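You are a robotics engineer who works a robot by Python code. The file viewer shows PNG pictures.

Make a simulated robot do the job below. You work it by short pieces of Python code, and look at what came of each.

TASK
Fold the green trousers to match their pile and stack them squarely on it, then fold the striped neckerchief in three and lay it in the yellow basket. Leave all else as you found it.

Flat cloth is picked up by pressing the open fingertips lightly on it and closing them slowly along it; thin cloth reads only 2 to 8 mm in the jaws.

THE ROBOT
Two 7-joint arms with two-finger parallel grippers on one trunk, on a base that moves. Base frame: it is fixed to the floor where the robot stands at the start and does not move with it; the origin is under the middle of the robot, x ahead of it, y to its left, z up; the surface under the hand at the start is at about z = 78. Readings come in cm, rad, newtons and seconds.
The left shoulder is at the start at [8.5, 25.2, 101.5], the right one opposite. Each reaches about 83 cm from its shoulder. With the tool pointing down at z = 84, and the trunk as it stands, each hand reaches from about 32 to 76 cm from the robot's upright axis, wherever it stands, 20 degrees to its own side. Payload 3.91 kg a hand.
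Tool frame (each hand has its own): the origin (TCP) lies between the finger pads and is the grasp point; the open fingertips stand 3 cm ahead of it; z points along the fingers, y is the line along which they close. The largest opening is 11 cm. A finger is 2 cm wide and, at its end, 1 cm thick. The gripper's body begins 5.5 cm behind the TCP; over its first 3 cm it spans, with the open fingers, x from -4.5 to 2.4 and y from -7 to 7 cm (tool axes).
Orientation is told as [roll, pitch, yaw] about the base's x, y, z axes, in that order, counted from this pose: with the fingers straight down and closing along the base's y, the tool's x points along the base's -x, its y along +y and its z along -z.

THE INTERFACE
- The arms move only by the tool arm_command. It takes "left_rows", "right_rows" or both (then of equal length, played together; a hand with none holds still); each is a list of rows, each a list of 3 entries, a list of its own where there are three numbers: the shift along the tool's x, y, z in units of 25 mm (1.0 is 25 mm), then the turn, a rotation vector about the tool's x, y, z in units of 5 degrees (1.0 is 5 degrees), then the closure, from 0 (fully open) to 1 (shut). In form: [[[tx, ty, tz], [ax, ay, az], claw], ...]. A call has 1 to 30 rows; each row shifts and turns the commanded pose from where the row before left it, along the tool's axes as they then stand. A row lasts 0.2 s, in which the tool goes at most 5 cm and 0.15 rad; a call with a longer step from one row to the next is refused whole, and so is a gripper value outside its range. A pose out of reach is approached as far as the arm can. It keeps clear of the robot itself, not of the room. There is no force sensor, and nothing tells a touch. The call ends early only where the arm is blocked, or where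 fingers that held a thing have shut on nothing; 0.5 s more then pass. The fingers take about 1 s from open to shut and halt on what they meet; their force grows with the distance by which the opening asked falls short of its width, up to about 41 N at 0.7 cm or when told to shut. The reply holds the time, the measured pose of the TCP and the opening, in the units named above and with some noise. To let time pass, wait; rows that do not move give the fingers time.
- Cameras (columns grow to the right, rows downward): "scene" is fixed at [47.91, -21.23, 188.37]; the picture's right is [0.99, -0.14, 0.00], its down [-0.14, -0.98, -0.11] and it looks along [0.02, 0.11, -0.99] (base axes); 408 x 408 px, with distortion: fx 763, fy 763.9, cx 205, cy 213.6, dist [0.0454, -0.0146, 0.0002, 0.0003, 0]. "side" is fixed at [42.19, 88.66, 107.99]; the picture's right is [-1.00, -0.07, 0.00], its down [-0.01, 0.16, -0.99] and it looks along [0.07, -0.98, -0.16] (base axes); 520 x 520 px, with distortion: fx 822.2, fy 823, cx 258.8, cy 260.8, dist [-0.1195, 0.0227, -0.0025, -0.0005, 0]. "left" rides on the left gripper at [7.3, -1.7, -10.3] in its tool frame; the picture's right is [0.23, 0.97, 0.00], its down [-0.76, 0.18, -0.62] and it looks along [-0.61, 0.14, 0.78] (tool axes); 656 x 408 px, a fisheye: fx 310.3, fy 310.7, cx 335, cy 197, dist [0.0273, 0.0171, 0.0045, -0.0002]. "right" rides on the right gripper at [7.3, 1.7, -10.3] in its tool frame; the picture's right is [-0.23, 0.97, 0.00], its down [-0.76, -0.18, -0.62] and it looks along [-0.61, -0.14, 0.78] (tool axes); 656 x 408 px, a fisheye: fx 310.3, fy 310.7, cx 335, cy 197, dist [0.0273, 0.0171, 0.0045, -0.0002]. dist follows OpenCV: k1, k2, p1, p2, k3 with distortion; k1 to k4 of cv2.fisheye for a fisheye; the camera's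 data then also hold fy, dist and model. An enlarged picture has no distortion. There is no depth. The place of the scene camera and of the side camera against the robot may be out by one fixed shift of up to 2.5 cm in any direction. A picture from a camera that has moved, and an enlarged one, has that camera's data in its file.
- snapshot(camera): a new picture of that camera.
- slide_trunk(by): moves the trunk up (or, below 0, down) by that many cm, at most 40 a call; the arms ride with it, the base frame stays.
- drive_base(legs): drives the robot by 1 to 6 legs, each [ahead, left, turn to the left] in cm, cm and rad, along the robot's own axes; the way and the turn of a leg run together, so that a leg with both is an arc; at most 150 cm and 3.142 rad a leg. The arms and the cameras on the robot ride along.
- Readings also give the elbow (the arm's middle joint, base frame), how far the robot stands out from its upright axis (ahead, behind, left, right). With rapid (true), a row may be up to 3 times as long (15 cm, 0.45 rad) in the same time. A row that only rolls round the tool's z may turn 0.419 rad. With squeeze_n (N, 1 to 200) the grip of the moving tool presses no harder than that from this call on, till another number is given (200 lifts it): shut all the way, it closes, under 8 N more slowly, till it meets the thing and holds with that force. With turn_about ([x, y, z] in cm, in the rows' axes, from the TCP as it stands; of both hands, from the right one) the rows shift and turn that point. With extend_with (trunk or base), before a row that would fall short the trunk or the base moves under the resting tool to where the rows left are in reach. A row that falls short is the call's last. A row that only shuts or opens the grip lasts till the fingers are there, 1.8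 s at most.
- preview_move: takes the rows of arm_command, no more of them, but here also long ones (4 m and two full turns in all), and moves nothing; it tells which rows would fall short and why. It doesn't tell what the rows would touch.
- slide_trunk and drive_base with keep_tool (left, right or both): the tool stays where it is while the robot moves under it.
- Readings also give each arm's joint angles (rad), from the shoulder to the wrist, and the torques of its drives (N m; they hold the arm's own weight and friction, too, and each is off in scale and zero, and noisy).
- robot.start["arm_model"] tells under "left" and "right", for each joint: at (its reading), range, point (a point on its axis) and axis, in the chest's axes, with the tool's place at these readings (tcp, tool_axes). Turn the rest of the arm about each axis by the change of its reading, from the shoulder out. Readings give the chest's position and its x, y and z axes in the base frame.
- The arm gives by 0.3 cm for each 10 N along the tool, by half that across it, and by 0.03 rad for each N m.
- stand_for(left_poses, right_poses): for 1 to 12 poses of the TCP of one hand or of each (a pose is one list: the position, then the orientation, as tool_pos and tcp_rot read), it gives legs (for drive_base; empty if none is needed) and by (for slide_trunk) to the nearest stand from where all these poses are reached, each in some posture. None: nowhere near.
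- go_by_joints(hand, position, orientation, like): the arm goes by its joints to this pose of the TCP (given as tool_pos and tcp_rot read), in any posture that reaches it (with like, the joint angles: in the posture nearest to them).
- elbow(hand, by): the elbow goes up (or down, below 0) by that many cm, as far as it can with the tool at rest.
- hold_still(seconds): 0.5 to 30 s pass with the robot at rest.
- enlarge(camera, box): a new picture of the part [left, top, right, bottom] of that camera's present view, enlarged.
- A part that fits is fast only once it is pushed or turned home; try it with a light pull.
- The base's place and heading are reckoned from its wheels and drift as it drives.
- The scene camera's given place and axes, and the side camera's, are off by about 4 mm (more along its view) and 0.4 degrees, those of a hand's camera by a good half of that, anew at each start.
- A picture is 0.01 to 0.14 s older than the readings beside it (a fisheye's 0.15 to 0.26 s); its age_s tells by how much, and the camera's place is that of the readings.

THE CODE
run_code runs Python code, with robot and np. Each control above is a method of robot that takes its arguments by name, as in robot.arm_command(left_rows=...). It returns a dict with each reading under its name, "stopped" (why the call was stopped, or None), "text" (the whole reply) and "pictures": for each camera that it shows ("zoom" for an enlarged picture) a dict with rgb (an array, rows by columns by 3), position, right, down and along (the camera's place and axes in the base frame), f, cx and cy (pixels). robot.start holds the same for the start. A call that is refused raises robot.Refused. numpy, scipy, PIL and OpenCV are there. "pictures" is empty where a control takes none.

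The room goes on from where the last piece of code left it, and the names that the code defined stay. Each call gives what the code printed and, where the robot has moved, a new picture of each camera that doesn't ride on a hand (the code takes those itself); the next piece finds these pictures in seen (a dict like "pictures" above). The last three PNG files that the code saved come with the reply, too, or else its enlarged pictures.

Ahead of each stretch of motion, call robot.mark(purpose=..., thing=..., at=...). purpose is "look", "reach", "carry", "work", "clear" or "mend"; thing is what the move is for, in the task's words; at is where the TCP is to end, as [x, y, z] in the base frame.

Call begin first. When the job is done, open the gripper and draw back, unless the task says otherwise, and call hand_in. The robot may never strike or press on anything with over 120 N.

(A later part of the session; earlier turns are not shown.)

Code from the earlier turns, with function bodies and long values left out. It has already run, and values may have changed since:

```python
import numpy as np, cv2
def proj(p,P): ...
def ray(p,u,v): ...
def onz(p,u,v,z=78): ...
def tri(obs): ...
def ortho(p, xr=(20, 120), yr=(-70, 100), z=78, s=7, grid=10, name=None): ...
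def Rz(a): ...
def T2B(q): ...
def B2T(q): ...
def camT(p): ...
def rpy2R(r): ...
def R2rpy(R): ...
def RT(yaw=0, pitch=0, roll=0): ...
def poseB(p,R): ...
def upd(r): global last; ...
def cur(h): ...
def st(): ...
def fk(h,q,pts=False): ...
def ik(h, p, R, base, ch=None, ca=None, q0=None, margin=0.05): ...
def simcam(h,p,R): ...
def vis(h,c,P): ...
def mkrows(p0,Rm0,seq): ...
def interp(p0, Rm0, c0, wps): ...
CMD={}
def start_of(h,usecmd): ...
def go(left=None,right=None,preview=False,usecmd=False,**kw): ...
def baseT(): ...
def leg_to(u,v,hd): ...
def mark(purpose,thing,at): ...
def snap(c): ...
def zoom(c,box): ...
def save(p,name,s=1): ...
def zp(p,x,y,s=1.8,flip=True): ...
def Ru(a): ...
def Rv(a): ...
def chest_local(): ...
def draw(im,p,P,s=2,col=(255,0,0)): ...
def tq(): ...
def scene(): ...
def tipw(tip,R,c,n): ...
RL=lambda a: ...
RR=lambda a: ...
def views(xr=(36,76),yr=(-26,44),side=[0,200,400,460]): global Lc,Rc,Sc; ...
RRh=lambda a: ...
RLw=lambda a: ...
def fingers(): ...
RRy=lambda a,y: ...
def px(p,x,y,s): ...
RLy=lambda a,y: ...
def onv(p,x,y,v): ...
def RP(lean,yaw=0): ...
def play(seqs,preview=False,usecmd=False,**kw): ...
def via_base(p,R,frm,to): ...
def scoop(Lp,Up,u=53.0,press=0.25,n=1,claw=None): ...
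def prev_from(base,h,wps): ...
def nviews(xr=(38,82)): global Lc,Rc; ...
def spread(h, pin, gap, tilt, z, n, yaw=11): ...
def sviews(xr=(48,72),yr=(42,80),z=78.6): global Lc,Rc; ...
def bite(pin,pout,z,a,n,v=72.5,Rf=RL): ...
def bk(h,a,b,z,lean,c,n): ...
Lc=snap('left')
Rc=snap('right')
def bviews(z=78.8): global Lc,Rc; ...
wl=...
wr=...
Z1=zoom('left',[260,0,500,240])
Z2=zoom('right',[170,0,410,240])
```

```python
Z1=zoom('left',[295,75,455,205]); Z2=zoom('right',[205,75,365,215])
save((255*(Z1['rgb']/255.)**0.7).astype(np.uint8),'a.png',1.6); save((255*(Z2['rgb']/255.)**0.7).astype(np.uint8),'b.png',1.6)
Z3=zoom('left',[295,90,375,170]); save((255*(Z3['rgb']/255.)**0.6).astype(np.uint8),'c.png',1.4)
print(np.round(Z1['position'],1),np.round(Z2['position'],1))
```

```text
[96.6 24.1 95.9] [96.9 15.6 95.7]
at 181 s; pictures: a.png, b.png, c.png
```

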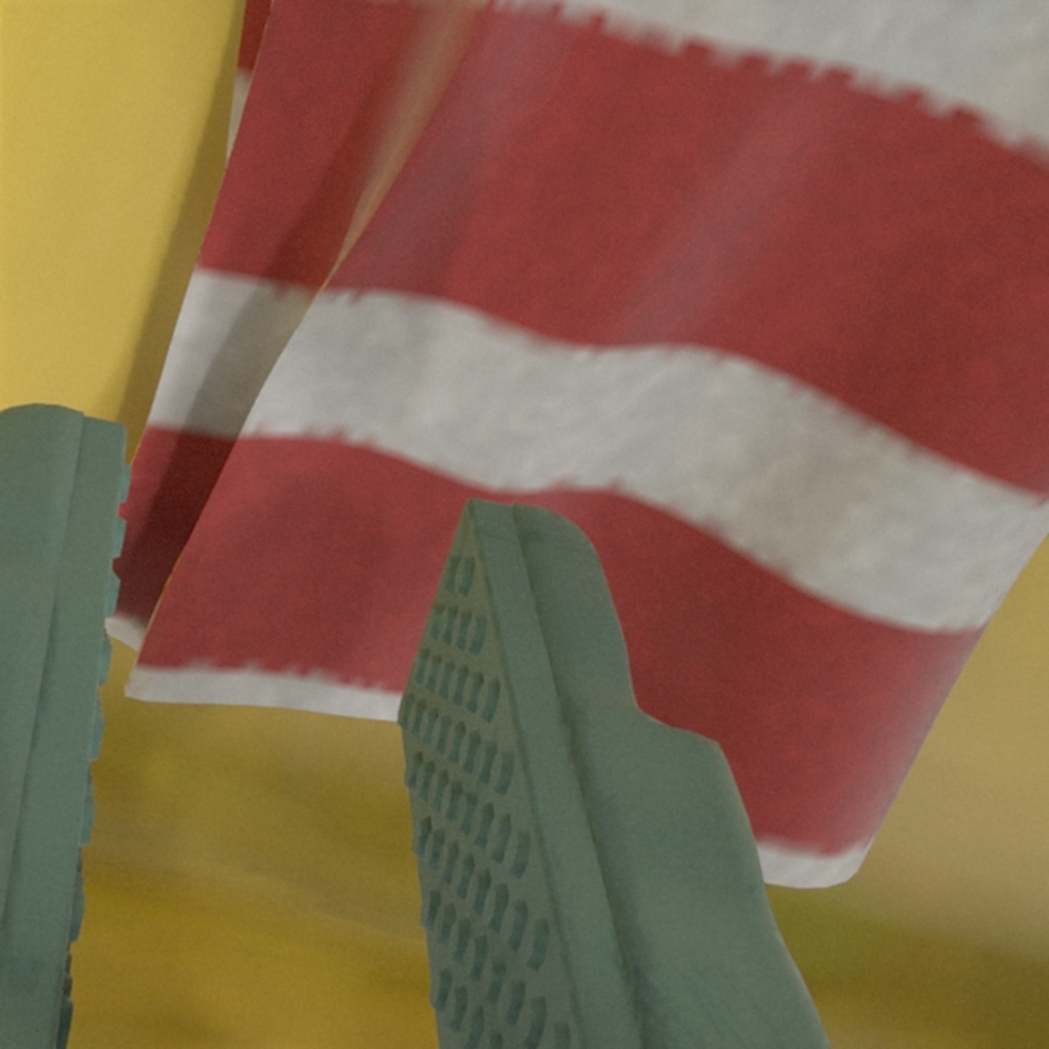

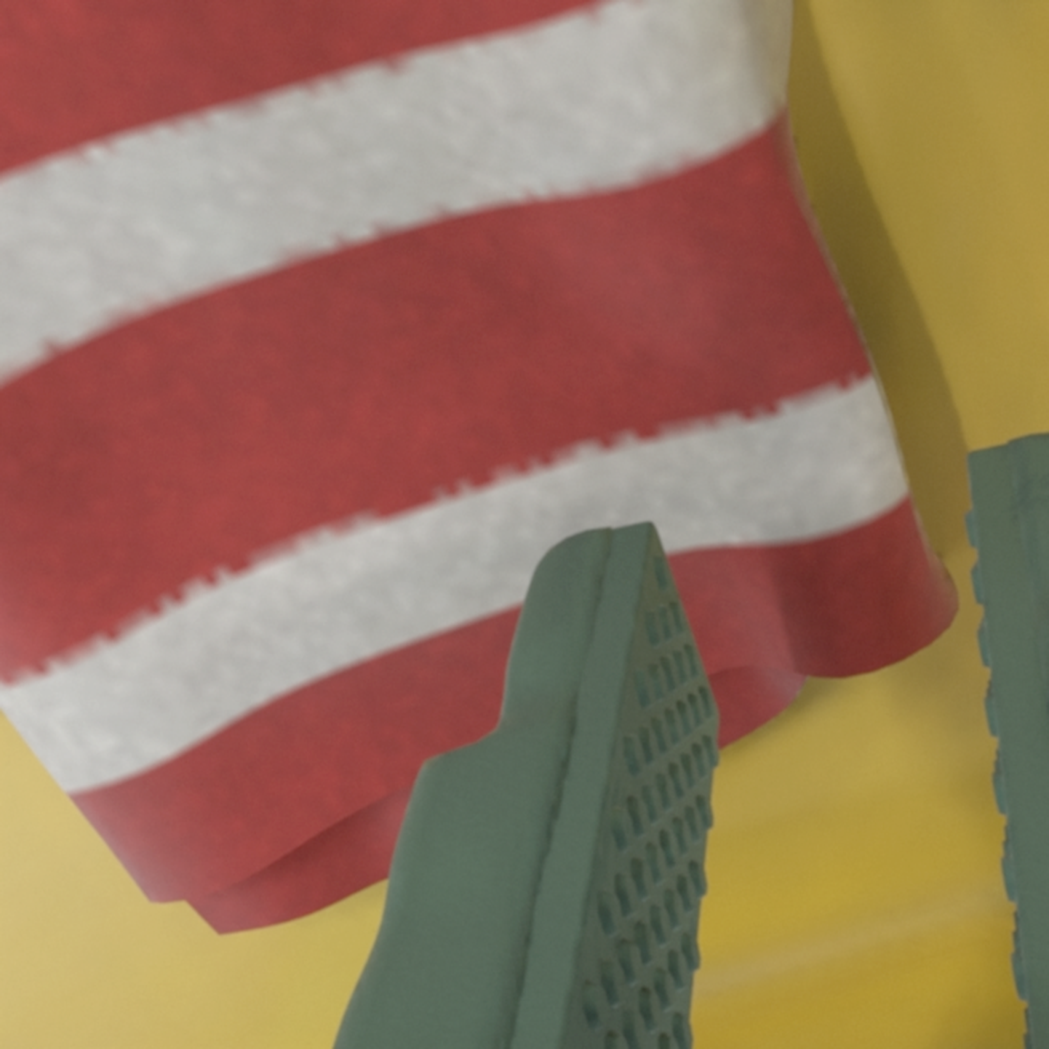

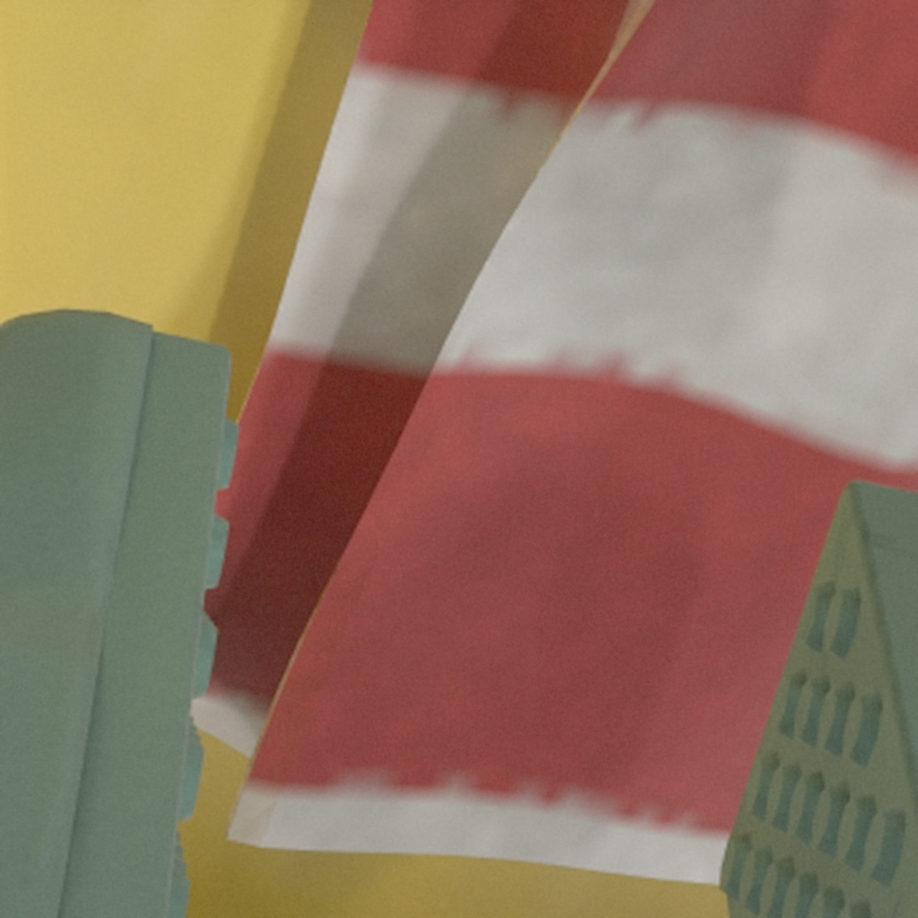

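```python
def sp(pin,pout,z,a,n,v=32.6):
    g=pout-pin; return tipw([(pin+pout)/2,v,z],RL(a),1-g/11,n)
mark('mend','striped neckerchief',[96,32.6,81.7])
wl=[sp(95.7,98.55,80.3,-1,3),sp(95.6,98.5,78.6,1.5,3),sp(93.6,98.55,78.6,1,6),sp(93.4,98.6,82.5,-3,3)]
wr=[tipw([95.5,8.3,88],RR(-10),0.7,4),tipw([80,6,94],RR(-8),0.3,11)]
go(left=wl,right=wr,usecmd=True); st()
Lc=snap('left'); Rc=snap('right'); save(np.vstack([Lc['rgb'],Rc['rgb']]),'b.png',1.6)
save(ortho(Lc,xr=(82,106),yr=(20,42),s=32,grid=2,z=79),'a.png')
Z1=zoom('left',[240,20,480,240]); save((255*(Z1['rgb']/255.)**0.7).astype(np.uint8),'c.png',1.5)
```

```text
left 15 max step 1.78 max turn 3.2
right 15 max step 2.09 max turn 0.9
left hand would fall short: row 4, 5 (row 4: the arm is stretched; short by 0.5 cm and 0.017 rad; another posture of the arm reaches the last pose; with extend_with the robot looks for a place from which the rows are in reach)
Traceback (most recent call last):
  File "code111", line 6, in <module>
    go(left=wl,right=wr,usecmd=True); st()
    ~~^^^^^^^^^^^^^^^^^^^^^^^^^^^^^^
  File "code8", line 41, in go
    return play(seqs,preview,usecmd,**kw)
  File "code38", line 11, in play
    if not preview: raise RuntimeError('not run')
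                    ^^^^^^^^^^^^^^^^^^^^^^^^^^^^^
RuntimeError: not run
at 181 s; pictures: scene, side
```

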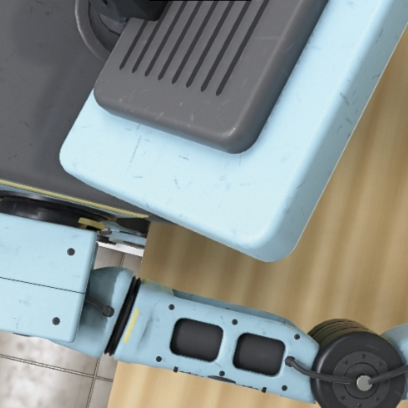

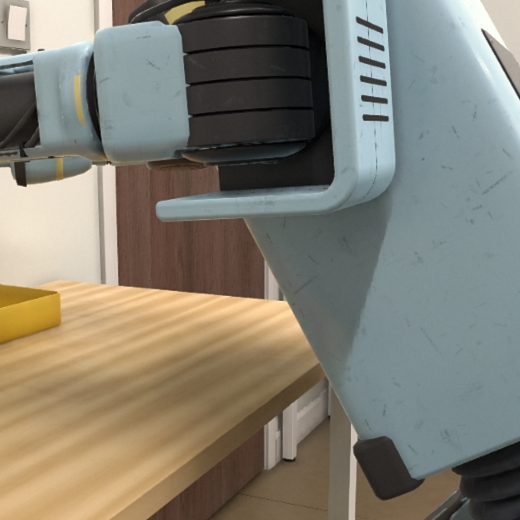

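```python
wl=[sp(95.65,98.5,83.6,-3,12)]
wr=[tipw([95.0,8.3,88.5],RR(-10),0.65,4),tipw([78,6,96],RR(-8),0.0,8)]
go(left=wl,right=wr,usecmd=True)
upd(robot.slide_trunk(by=-3.3)); CMD.clear(); st()
wl=[sp(95.6,98.5,79.4,1.5,3),sp(95.6,98.5,78.6,1.5,2),sp(93.6,98.55,78.6,1,6),sp(93.4,98.6,82.5,-3,3)]
go(left=wl,preview=True)
Lc=snap('left'); save(ortho(Lc,xr=(82,106),yr=(20,42),s=32,grid=2,z=79.4),'a.png')
```

```text
left [96.95 32.64 83.4 ] rpy [-3.   0.2 89.9] gap 2.76 q [2.065, 0.072, -1.546, 0.567, -1.644, 1.475, -1.093] elbow [ 67.  44. 104.]
right [77.63  5.96 95.67] rpy [  7.9  -0.2 -89.8] gap 11.0 q [2.014, 0.562, -1.168, 1.874, -1.709, 1.888, -0.312] elbow [ 65. -21. 104.]
base [27.18 19.01] 1.25 t 185.4 stopped None trunk [-32.5, 19.0] out [76.0, 31.0, 32.0, 48.0]
left 14 max step 1.78 max turn 1.5
left hand would fall short: row 3 (row 3: the arm is stretched; short by 0.3 cm and 0.017 rad; another posture of the arm reaches the last pose; with extend_with the robot looks for a place from which the rows are in reach)
at 185 s; pictures: scene, side, a.png
```

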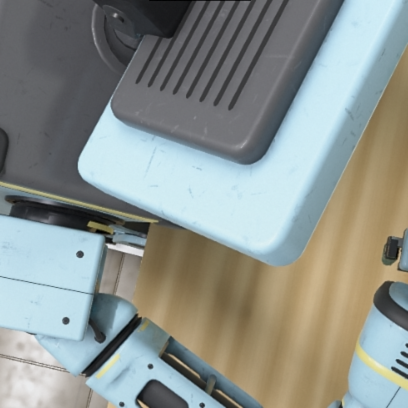

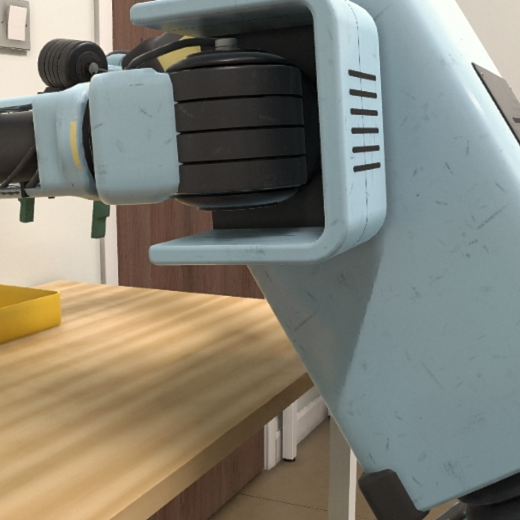

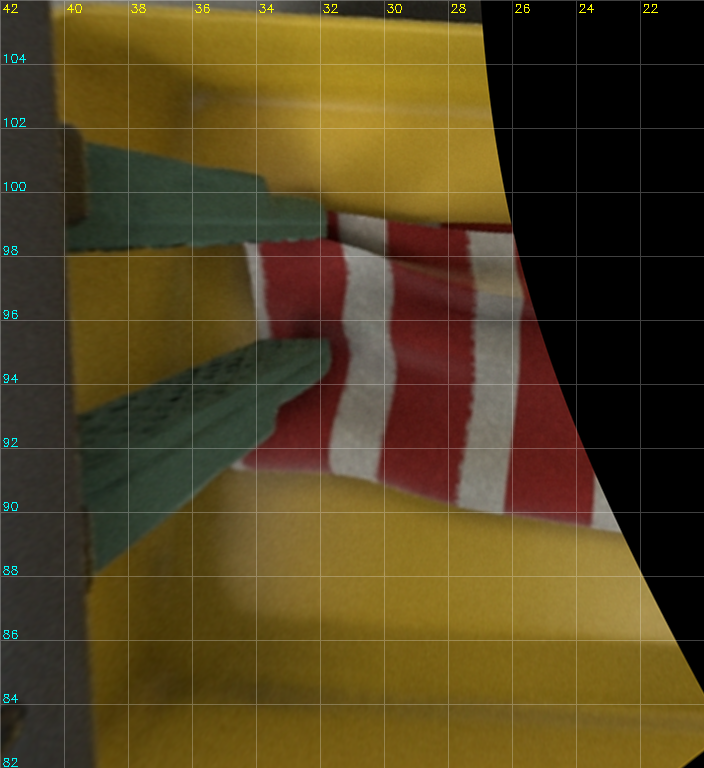

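```python
for a_,v_ in ((1,30.8),(0.3,30.8),(0,30.5),(-0.5,30.5)):
    wl=[sp(95.5,98.5,80.0,-1,2,v_+0.3),sp(95.4,98.5,78.6,a_,3,v_),sp(93.5,98.55,78.6,a_,6,v_),sp(93.3,98.6,82.5,-3,3,v_)]
    print(a_,v_); go(left=wl,preview=True)
```

```text
1 30.8
left 14 max step 1.78 max turn 1.3
left hand would fall short: row 4 (row 4: the arm is stretched; short by 0.6 cm and 0.017 rad; another posture of the arm reaches the last pose; with extend_with the robot looks for a place from which the rows are in reach)
0.3 30.8
left 14 max step 1.78 max turn 1.1
left hand would fall short: row 4 (row 4: the arm is stretched; short by 0.4 cm and 0.0 rad; another posture of the arm reaches the last pose; with extend_with the robot looks for a place from which the rows are in reach)
0 30.5
left 14 max step 1.78 max turn 1.0
left hand would fall short: row 5 (row 5: the arm is stretched; short by 0.4 cm and 0.0 rad; another posture of the arm reaches the last pose; with extend_with the robot looks for a place from which the rows are in reach)
-0.5 30.5
left 14 max step 1.78 max turn 1.0
every row is in reach
at 185 s; pictures: scene, side
```

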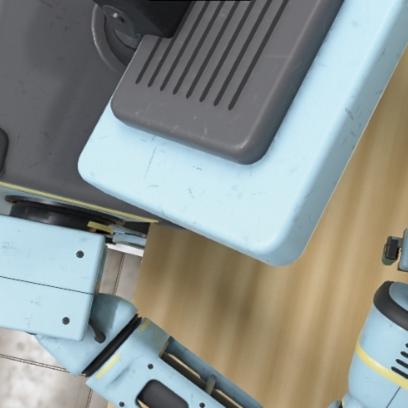

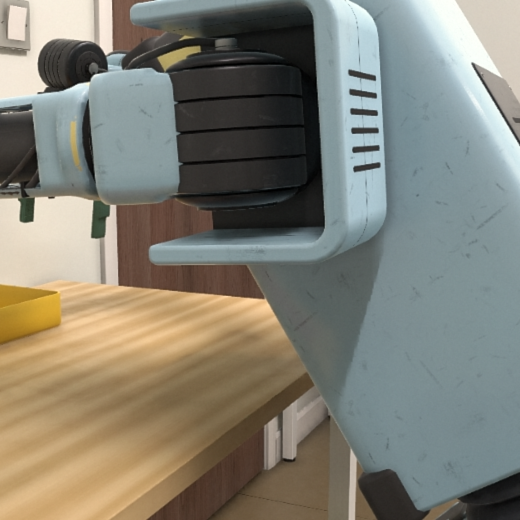

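```python
v_=30.5
wl=[sp(95.5,98.5,80.0,-1.5,2,v_+0.3),sp(95.3,98.45,78.55,-0.5,3,v_),sp(94.5,98.5,78.55,0.5,3,v_),sp(93.5,98.55,78.6,1,3,v_),sp(93.3,98.6,83,-3,3,v_)]
go(left=wl); st()
Lc=snap('left'); save(ortho(Lc,xr=(82,106),yr=(20,42),s=32,grid=2,z=79),'a.png')
Z1=zoom('left',[240,20,480,240]); save((255*(Z1['rgb']/255.)**0.7).astype(np.uint8),'c.png',1.5)
Rc=snap('right'); save(np.vstack([Lc['rgb'],Rc['rgb']]),'b.png',1.6)
```

```text
left [95.76 30.52 85.91] rpy [-3.1  0.  90.1] gap 5.33 q [2.124, 0.091, -1.599, 0.691, -1.585, 1.499, -0.988] elbow [ 67.  45. 106.]
right [77.61  5.98 95.62] rpy [  7.8  -0.3 -89.8] gap 11.0 q [2.016, 0.56, -1.168, 1.874, -1.707, 1.89, -0.311] elbow [ 65. -21. 104.]
base [27.18 19.01] 1.25 t 188.7 stopped None trunk [-32.5, 19.0] out [75.0, 31.0, 32.0, 48.0]
at 189 s; pictures: scene, side, a.png, c.png, b.png
```

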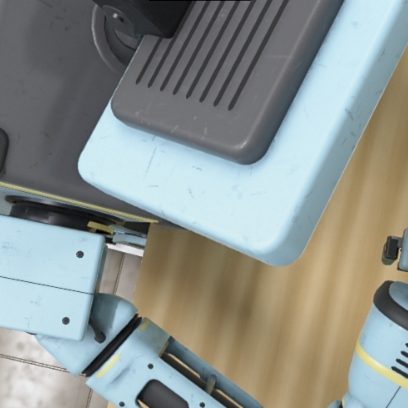

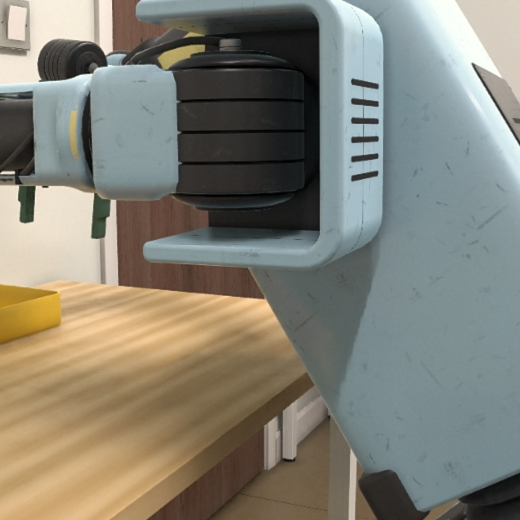

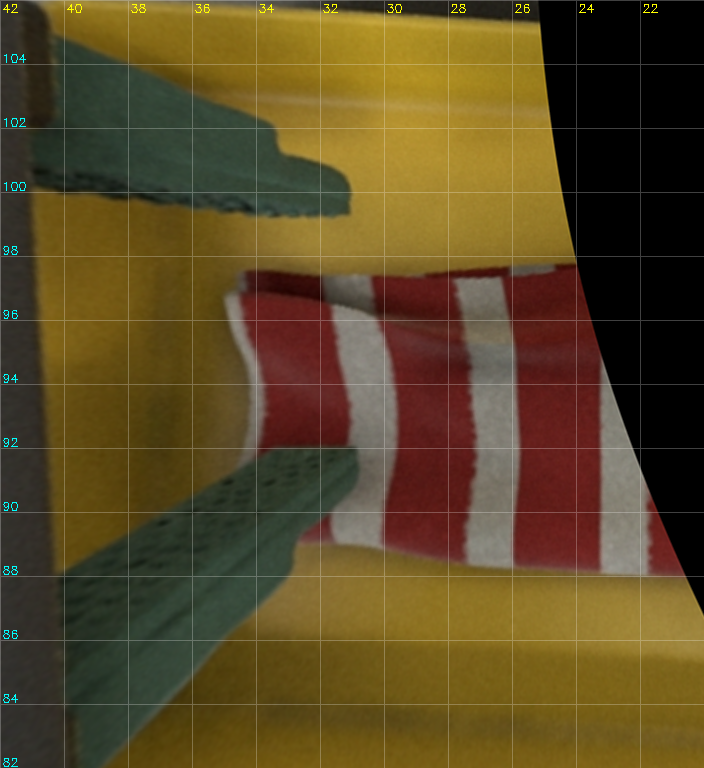

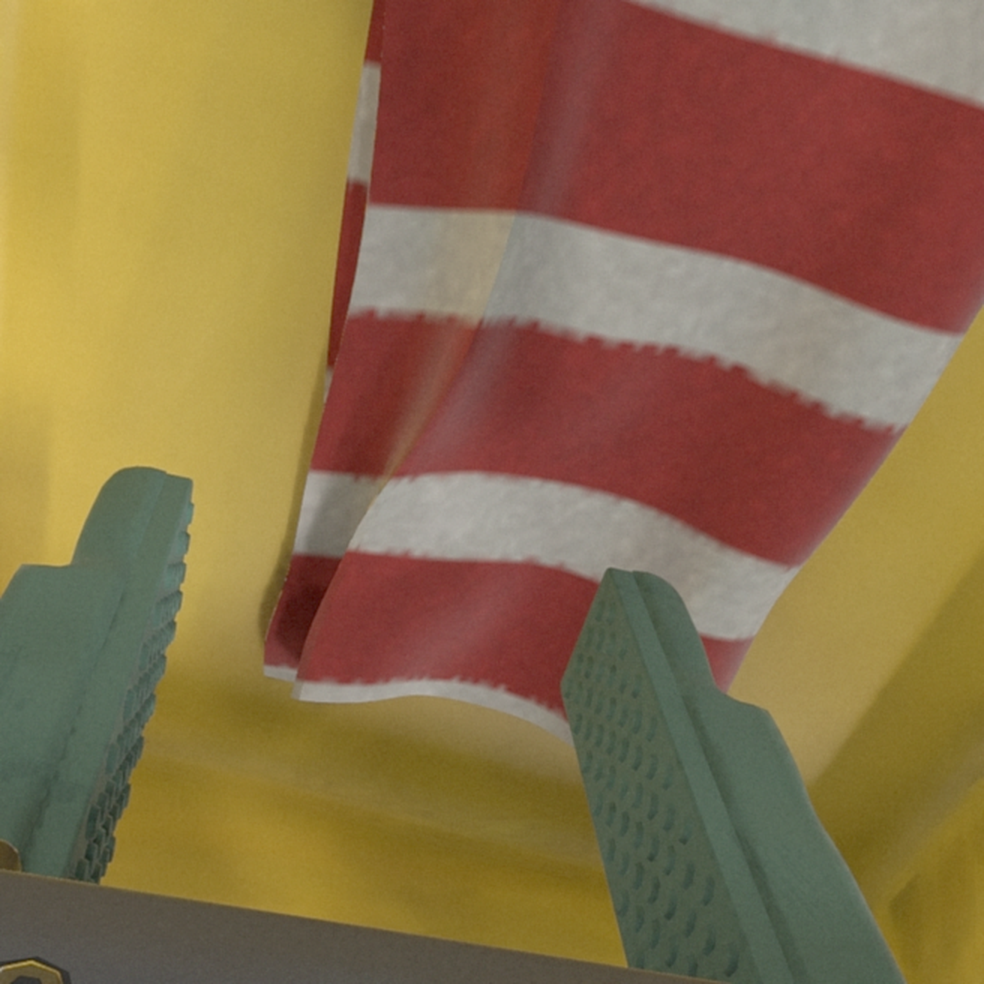

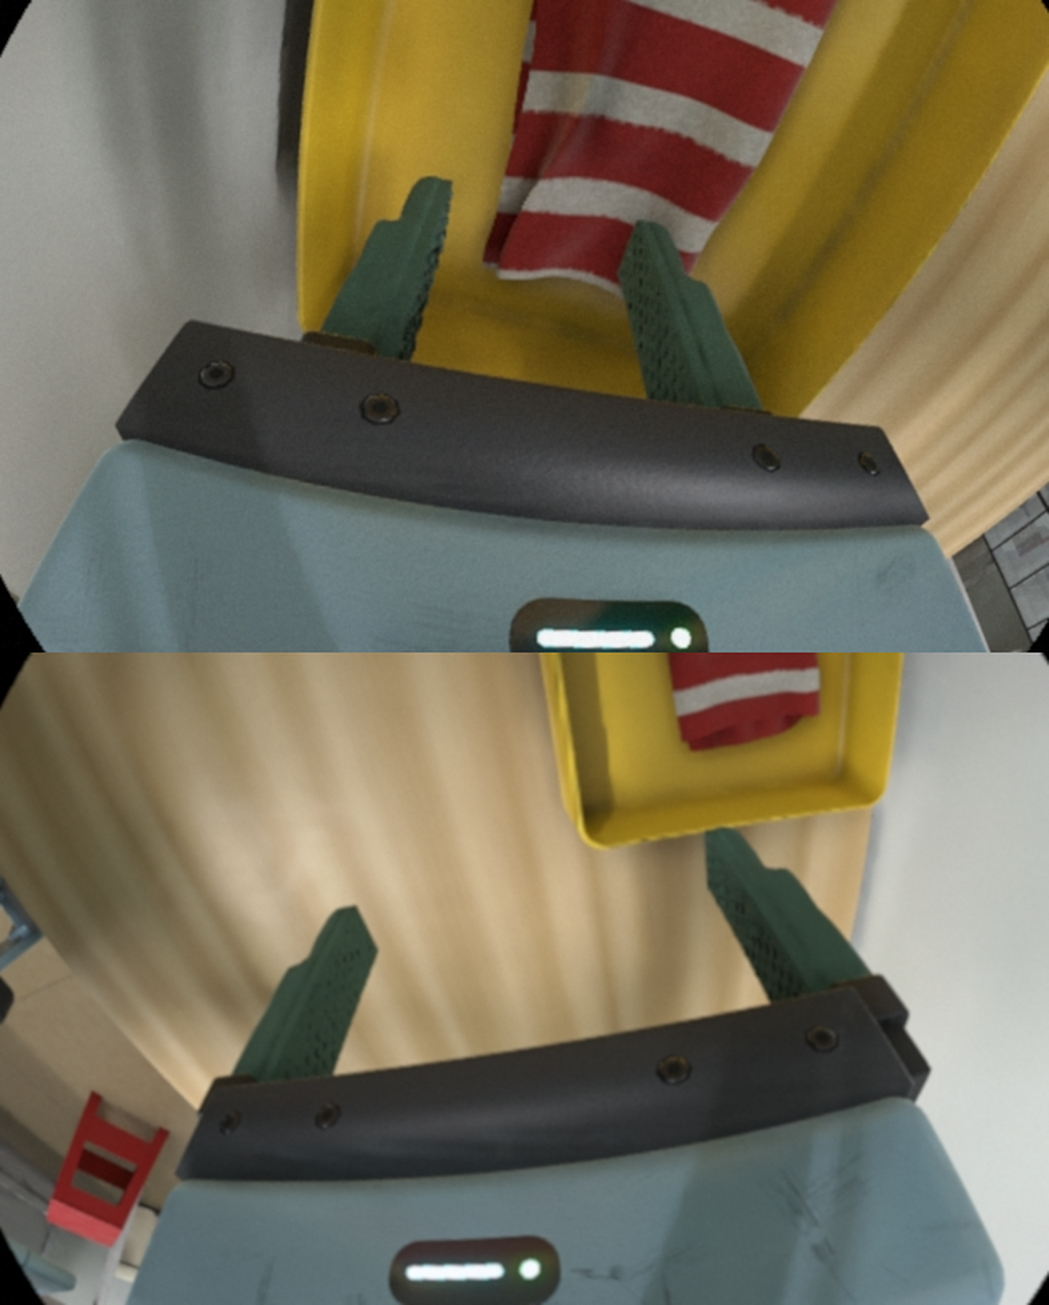

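```python
mark('clear','striped neckerchief',[76,38,101])
wl=[tipw([93.5,31,89],Rv(-4)@RT(78),0.45,3),tipw([77,38,98],RT(12,-8),0,11)]
go(left=wl); st()
Lc=snap('left'); Rc=snap('right'); save(Lc,'b.png',2)
save(ortho(Lc,xr=(76,108),yr=(-2,42),s=24,grid=2,z=79),'a.png')
```

```text
left [ 76.52  37.93 100.96] rpy [-0.2 -8.  11.7] gap 11.0 q [2.377, 0.71, -1.461, 1.876, -1.449, 1.737, -1.777] elbow [ 60.  64. 113.]
right [77.58  5.99 95.59] rpy [  7.8  -0.2 -89.8] gap 11.0 q [2.014, 0.562, -1.168, 1.874, -1.709, 1.888, -0.311] elbow [ 65. -21. 104.]
base [27.18 19.01] 1.25 t 191.9 stopped None trunk [-32.5, 19.0] out [58.0, 31.0, 51.0, 48.0]
at 192 s; pictures: scene, side, b.png, a.png
```

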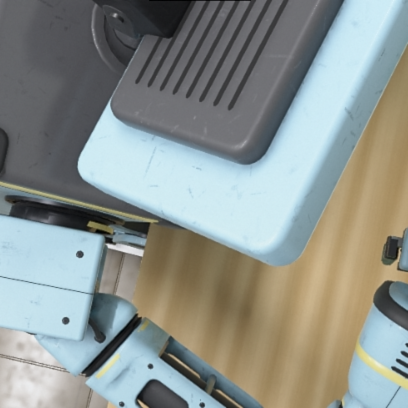

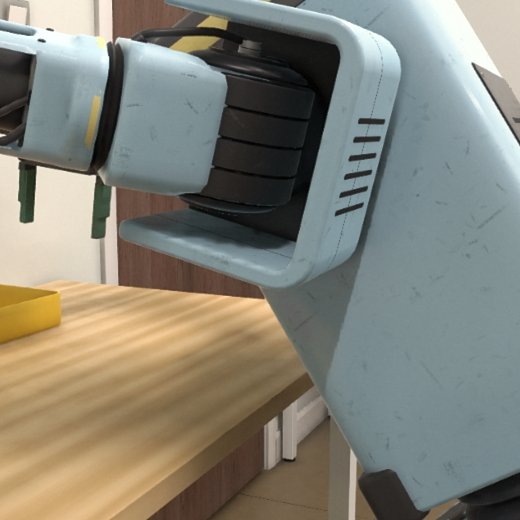

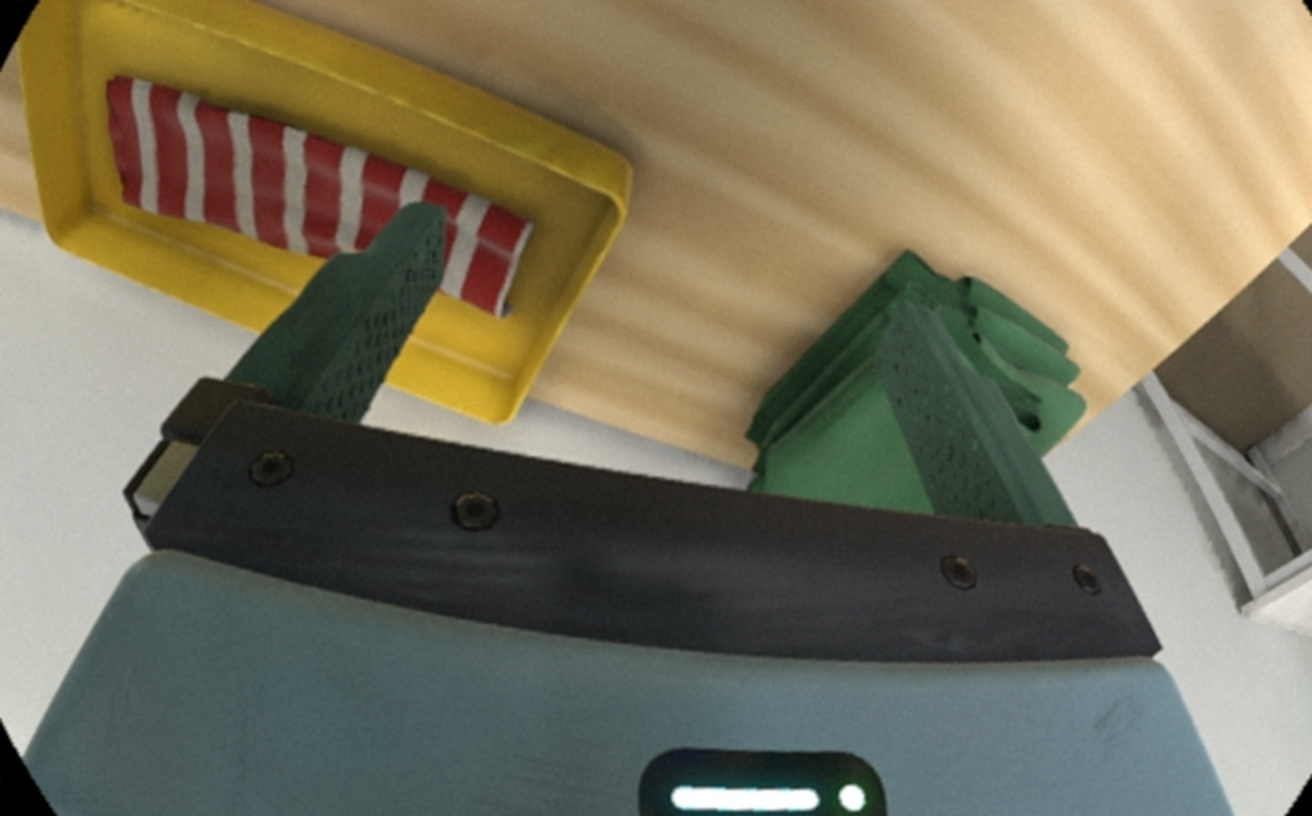

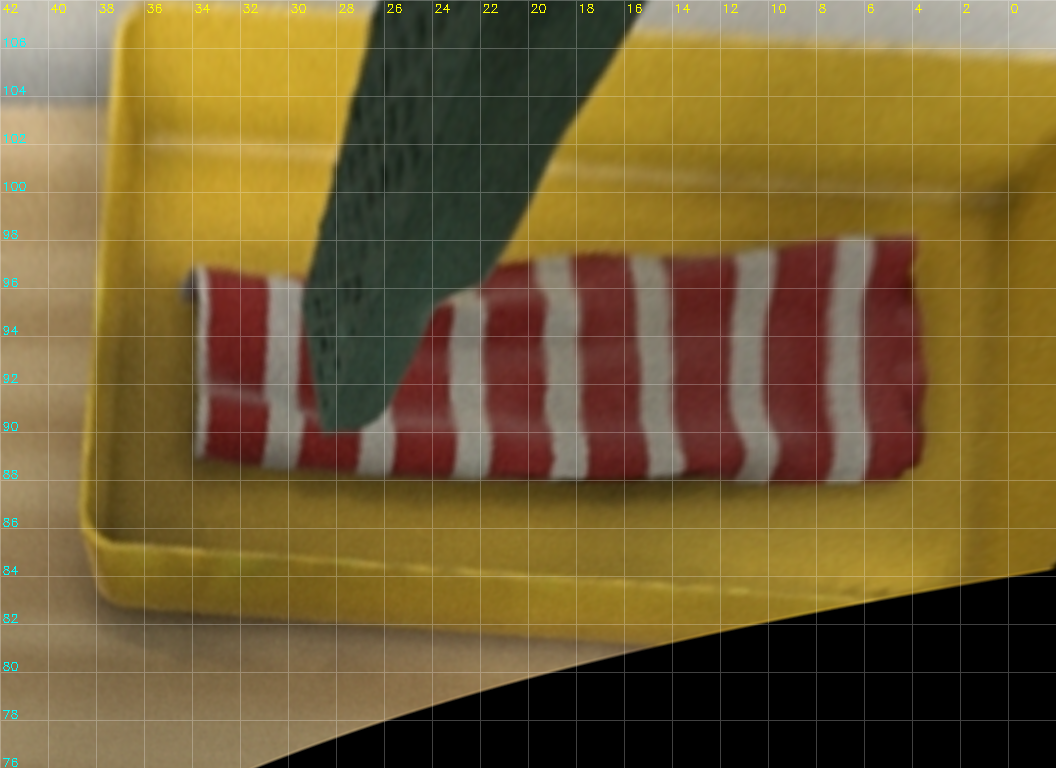

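```python
Z1=zoom('left',[20,0,330,220]); Z2=zoom('left',[360,105,560,275])
save(Z1,'a.png',1.8); save((255*(Z2['rgb']/255.)**0.75).astype(np.uint8),'b.png',1.6)
print('pile near-right foot',np.round(onz(Lc,907/2,252/2,78.3),1),'far-right foot',np.round(onz(Lc,747/2,435/2,78.3),1))
```

```text
pile near-right foot [81.  55.3 78.3] far-right foot [100.7  54.9  78.3]
at 192 s; pictures: a.png, b.png
```

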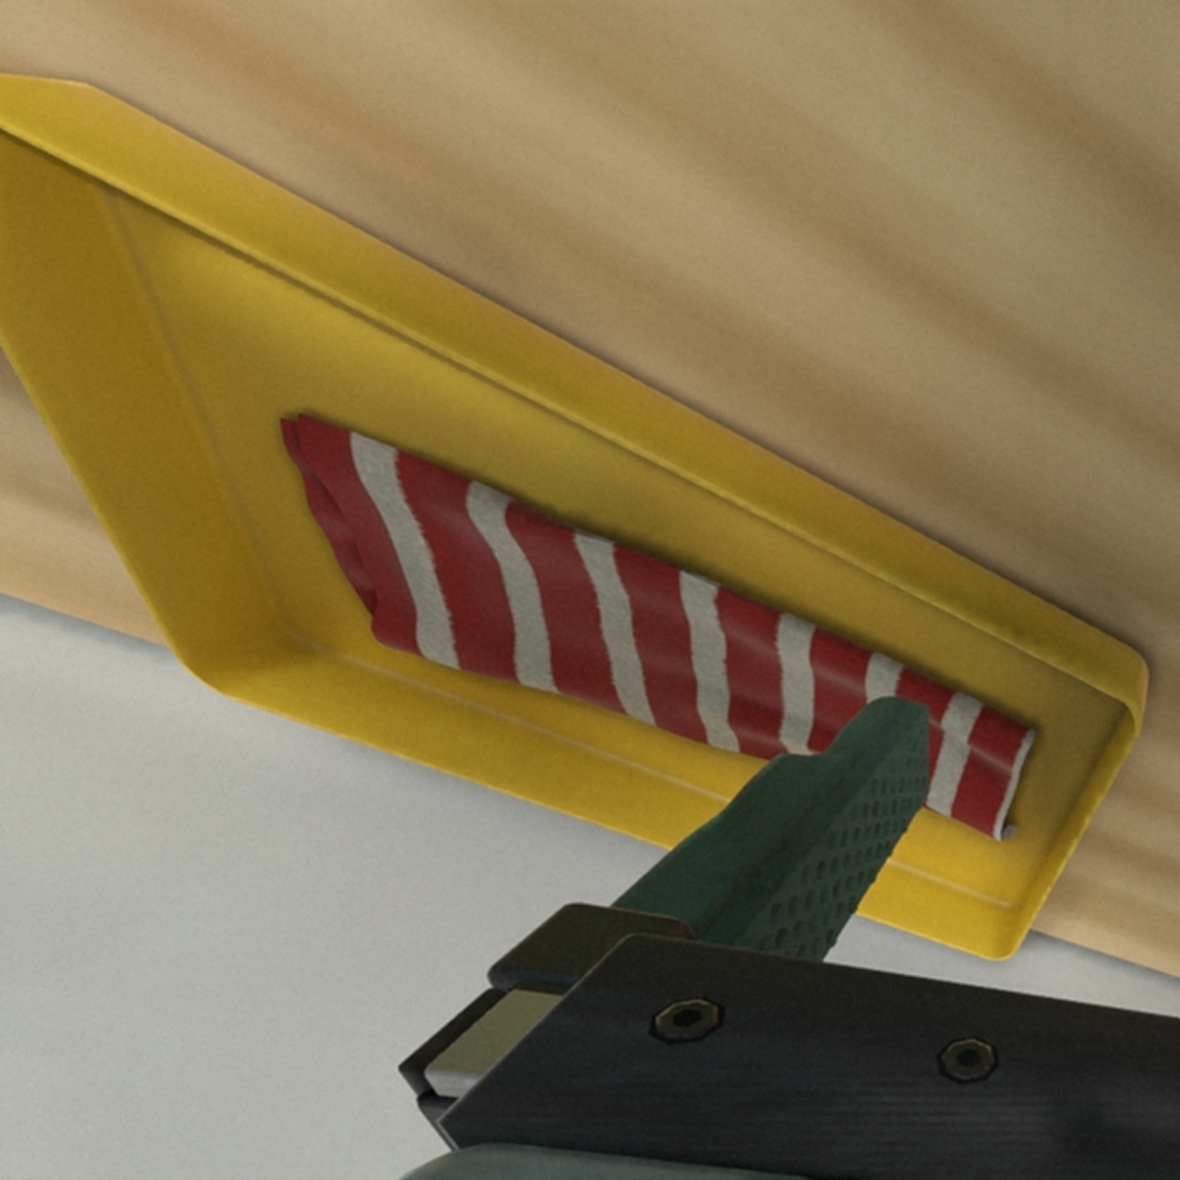

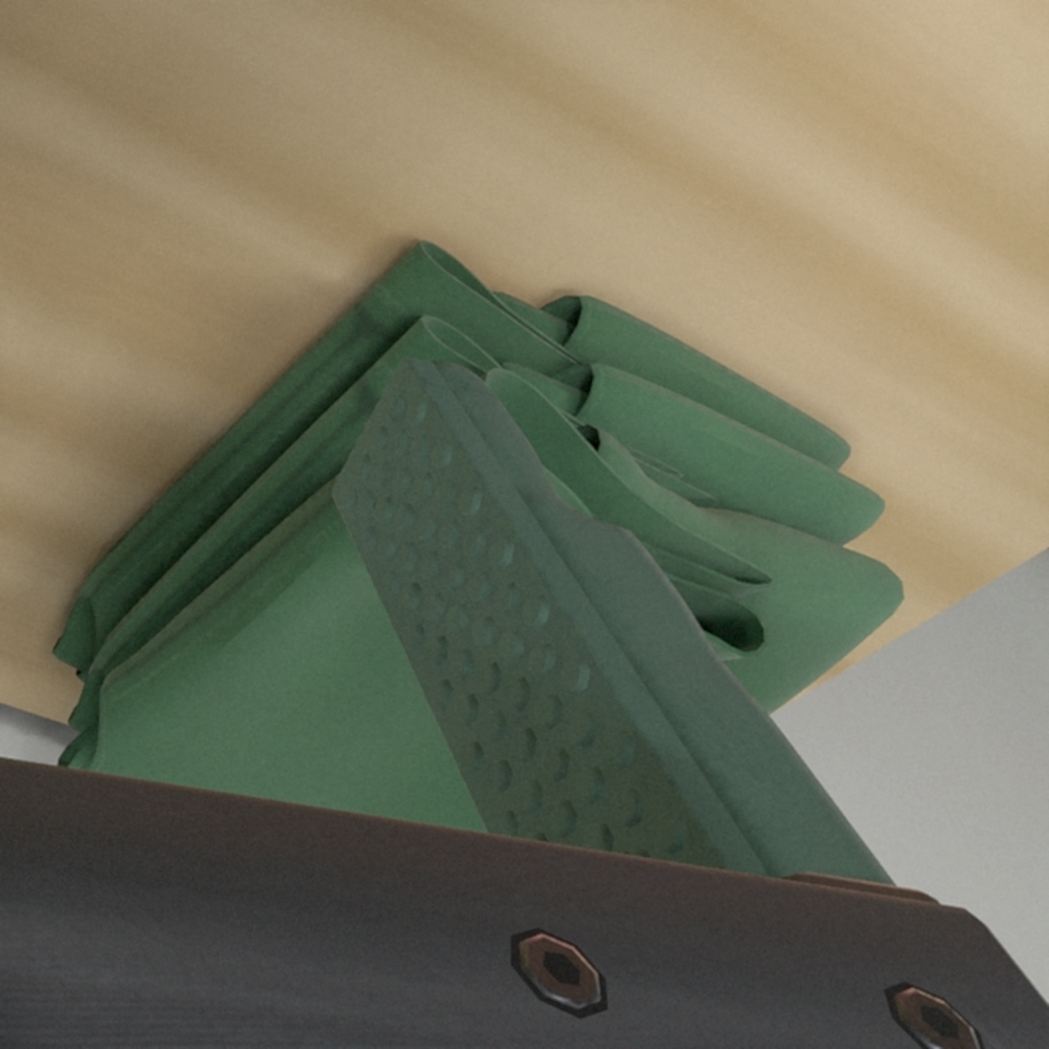

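Request:
hand_in()

```text
Handed in.
```

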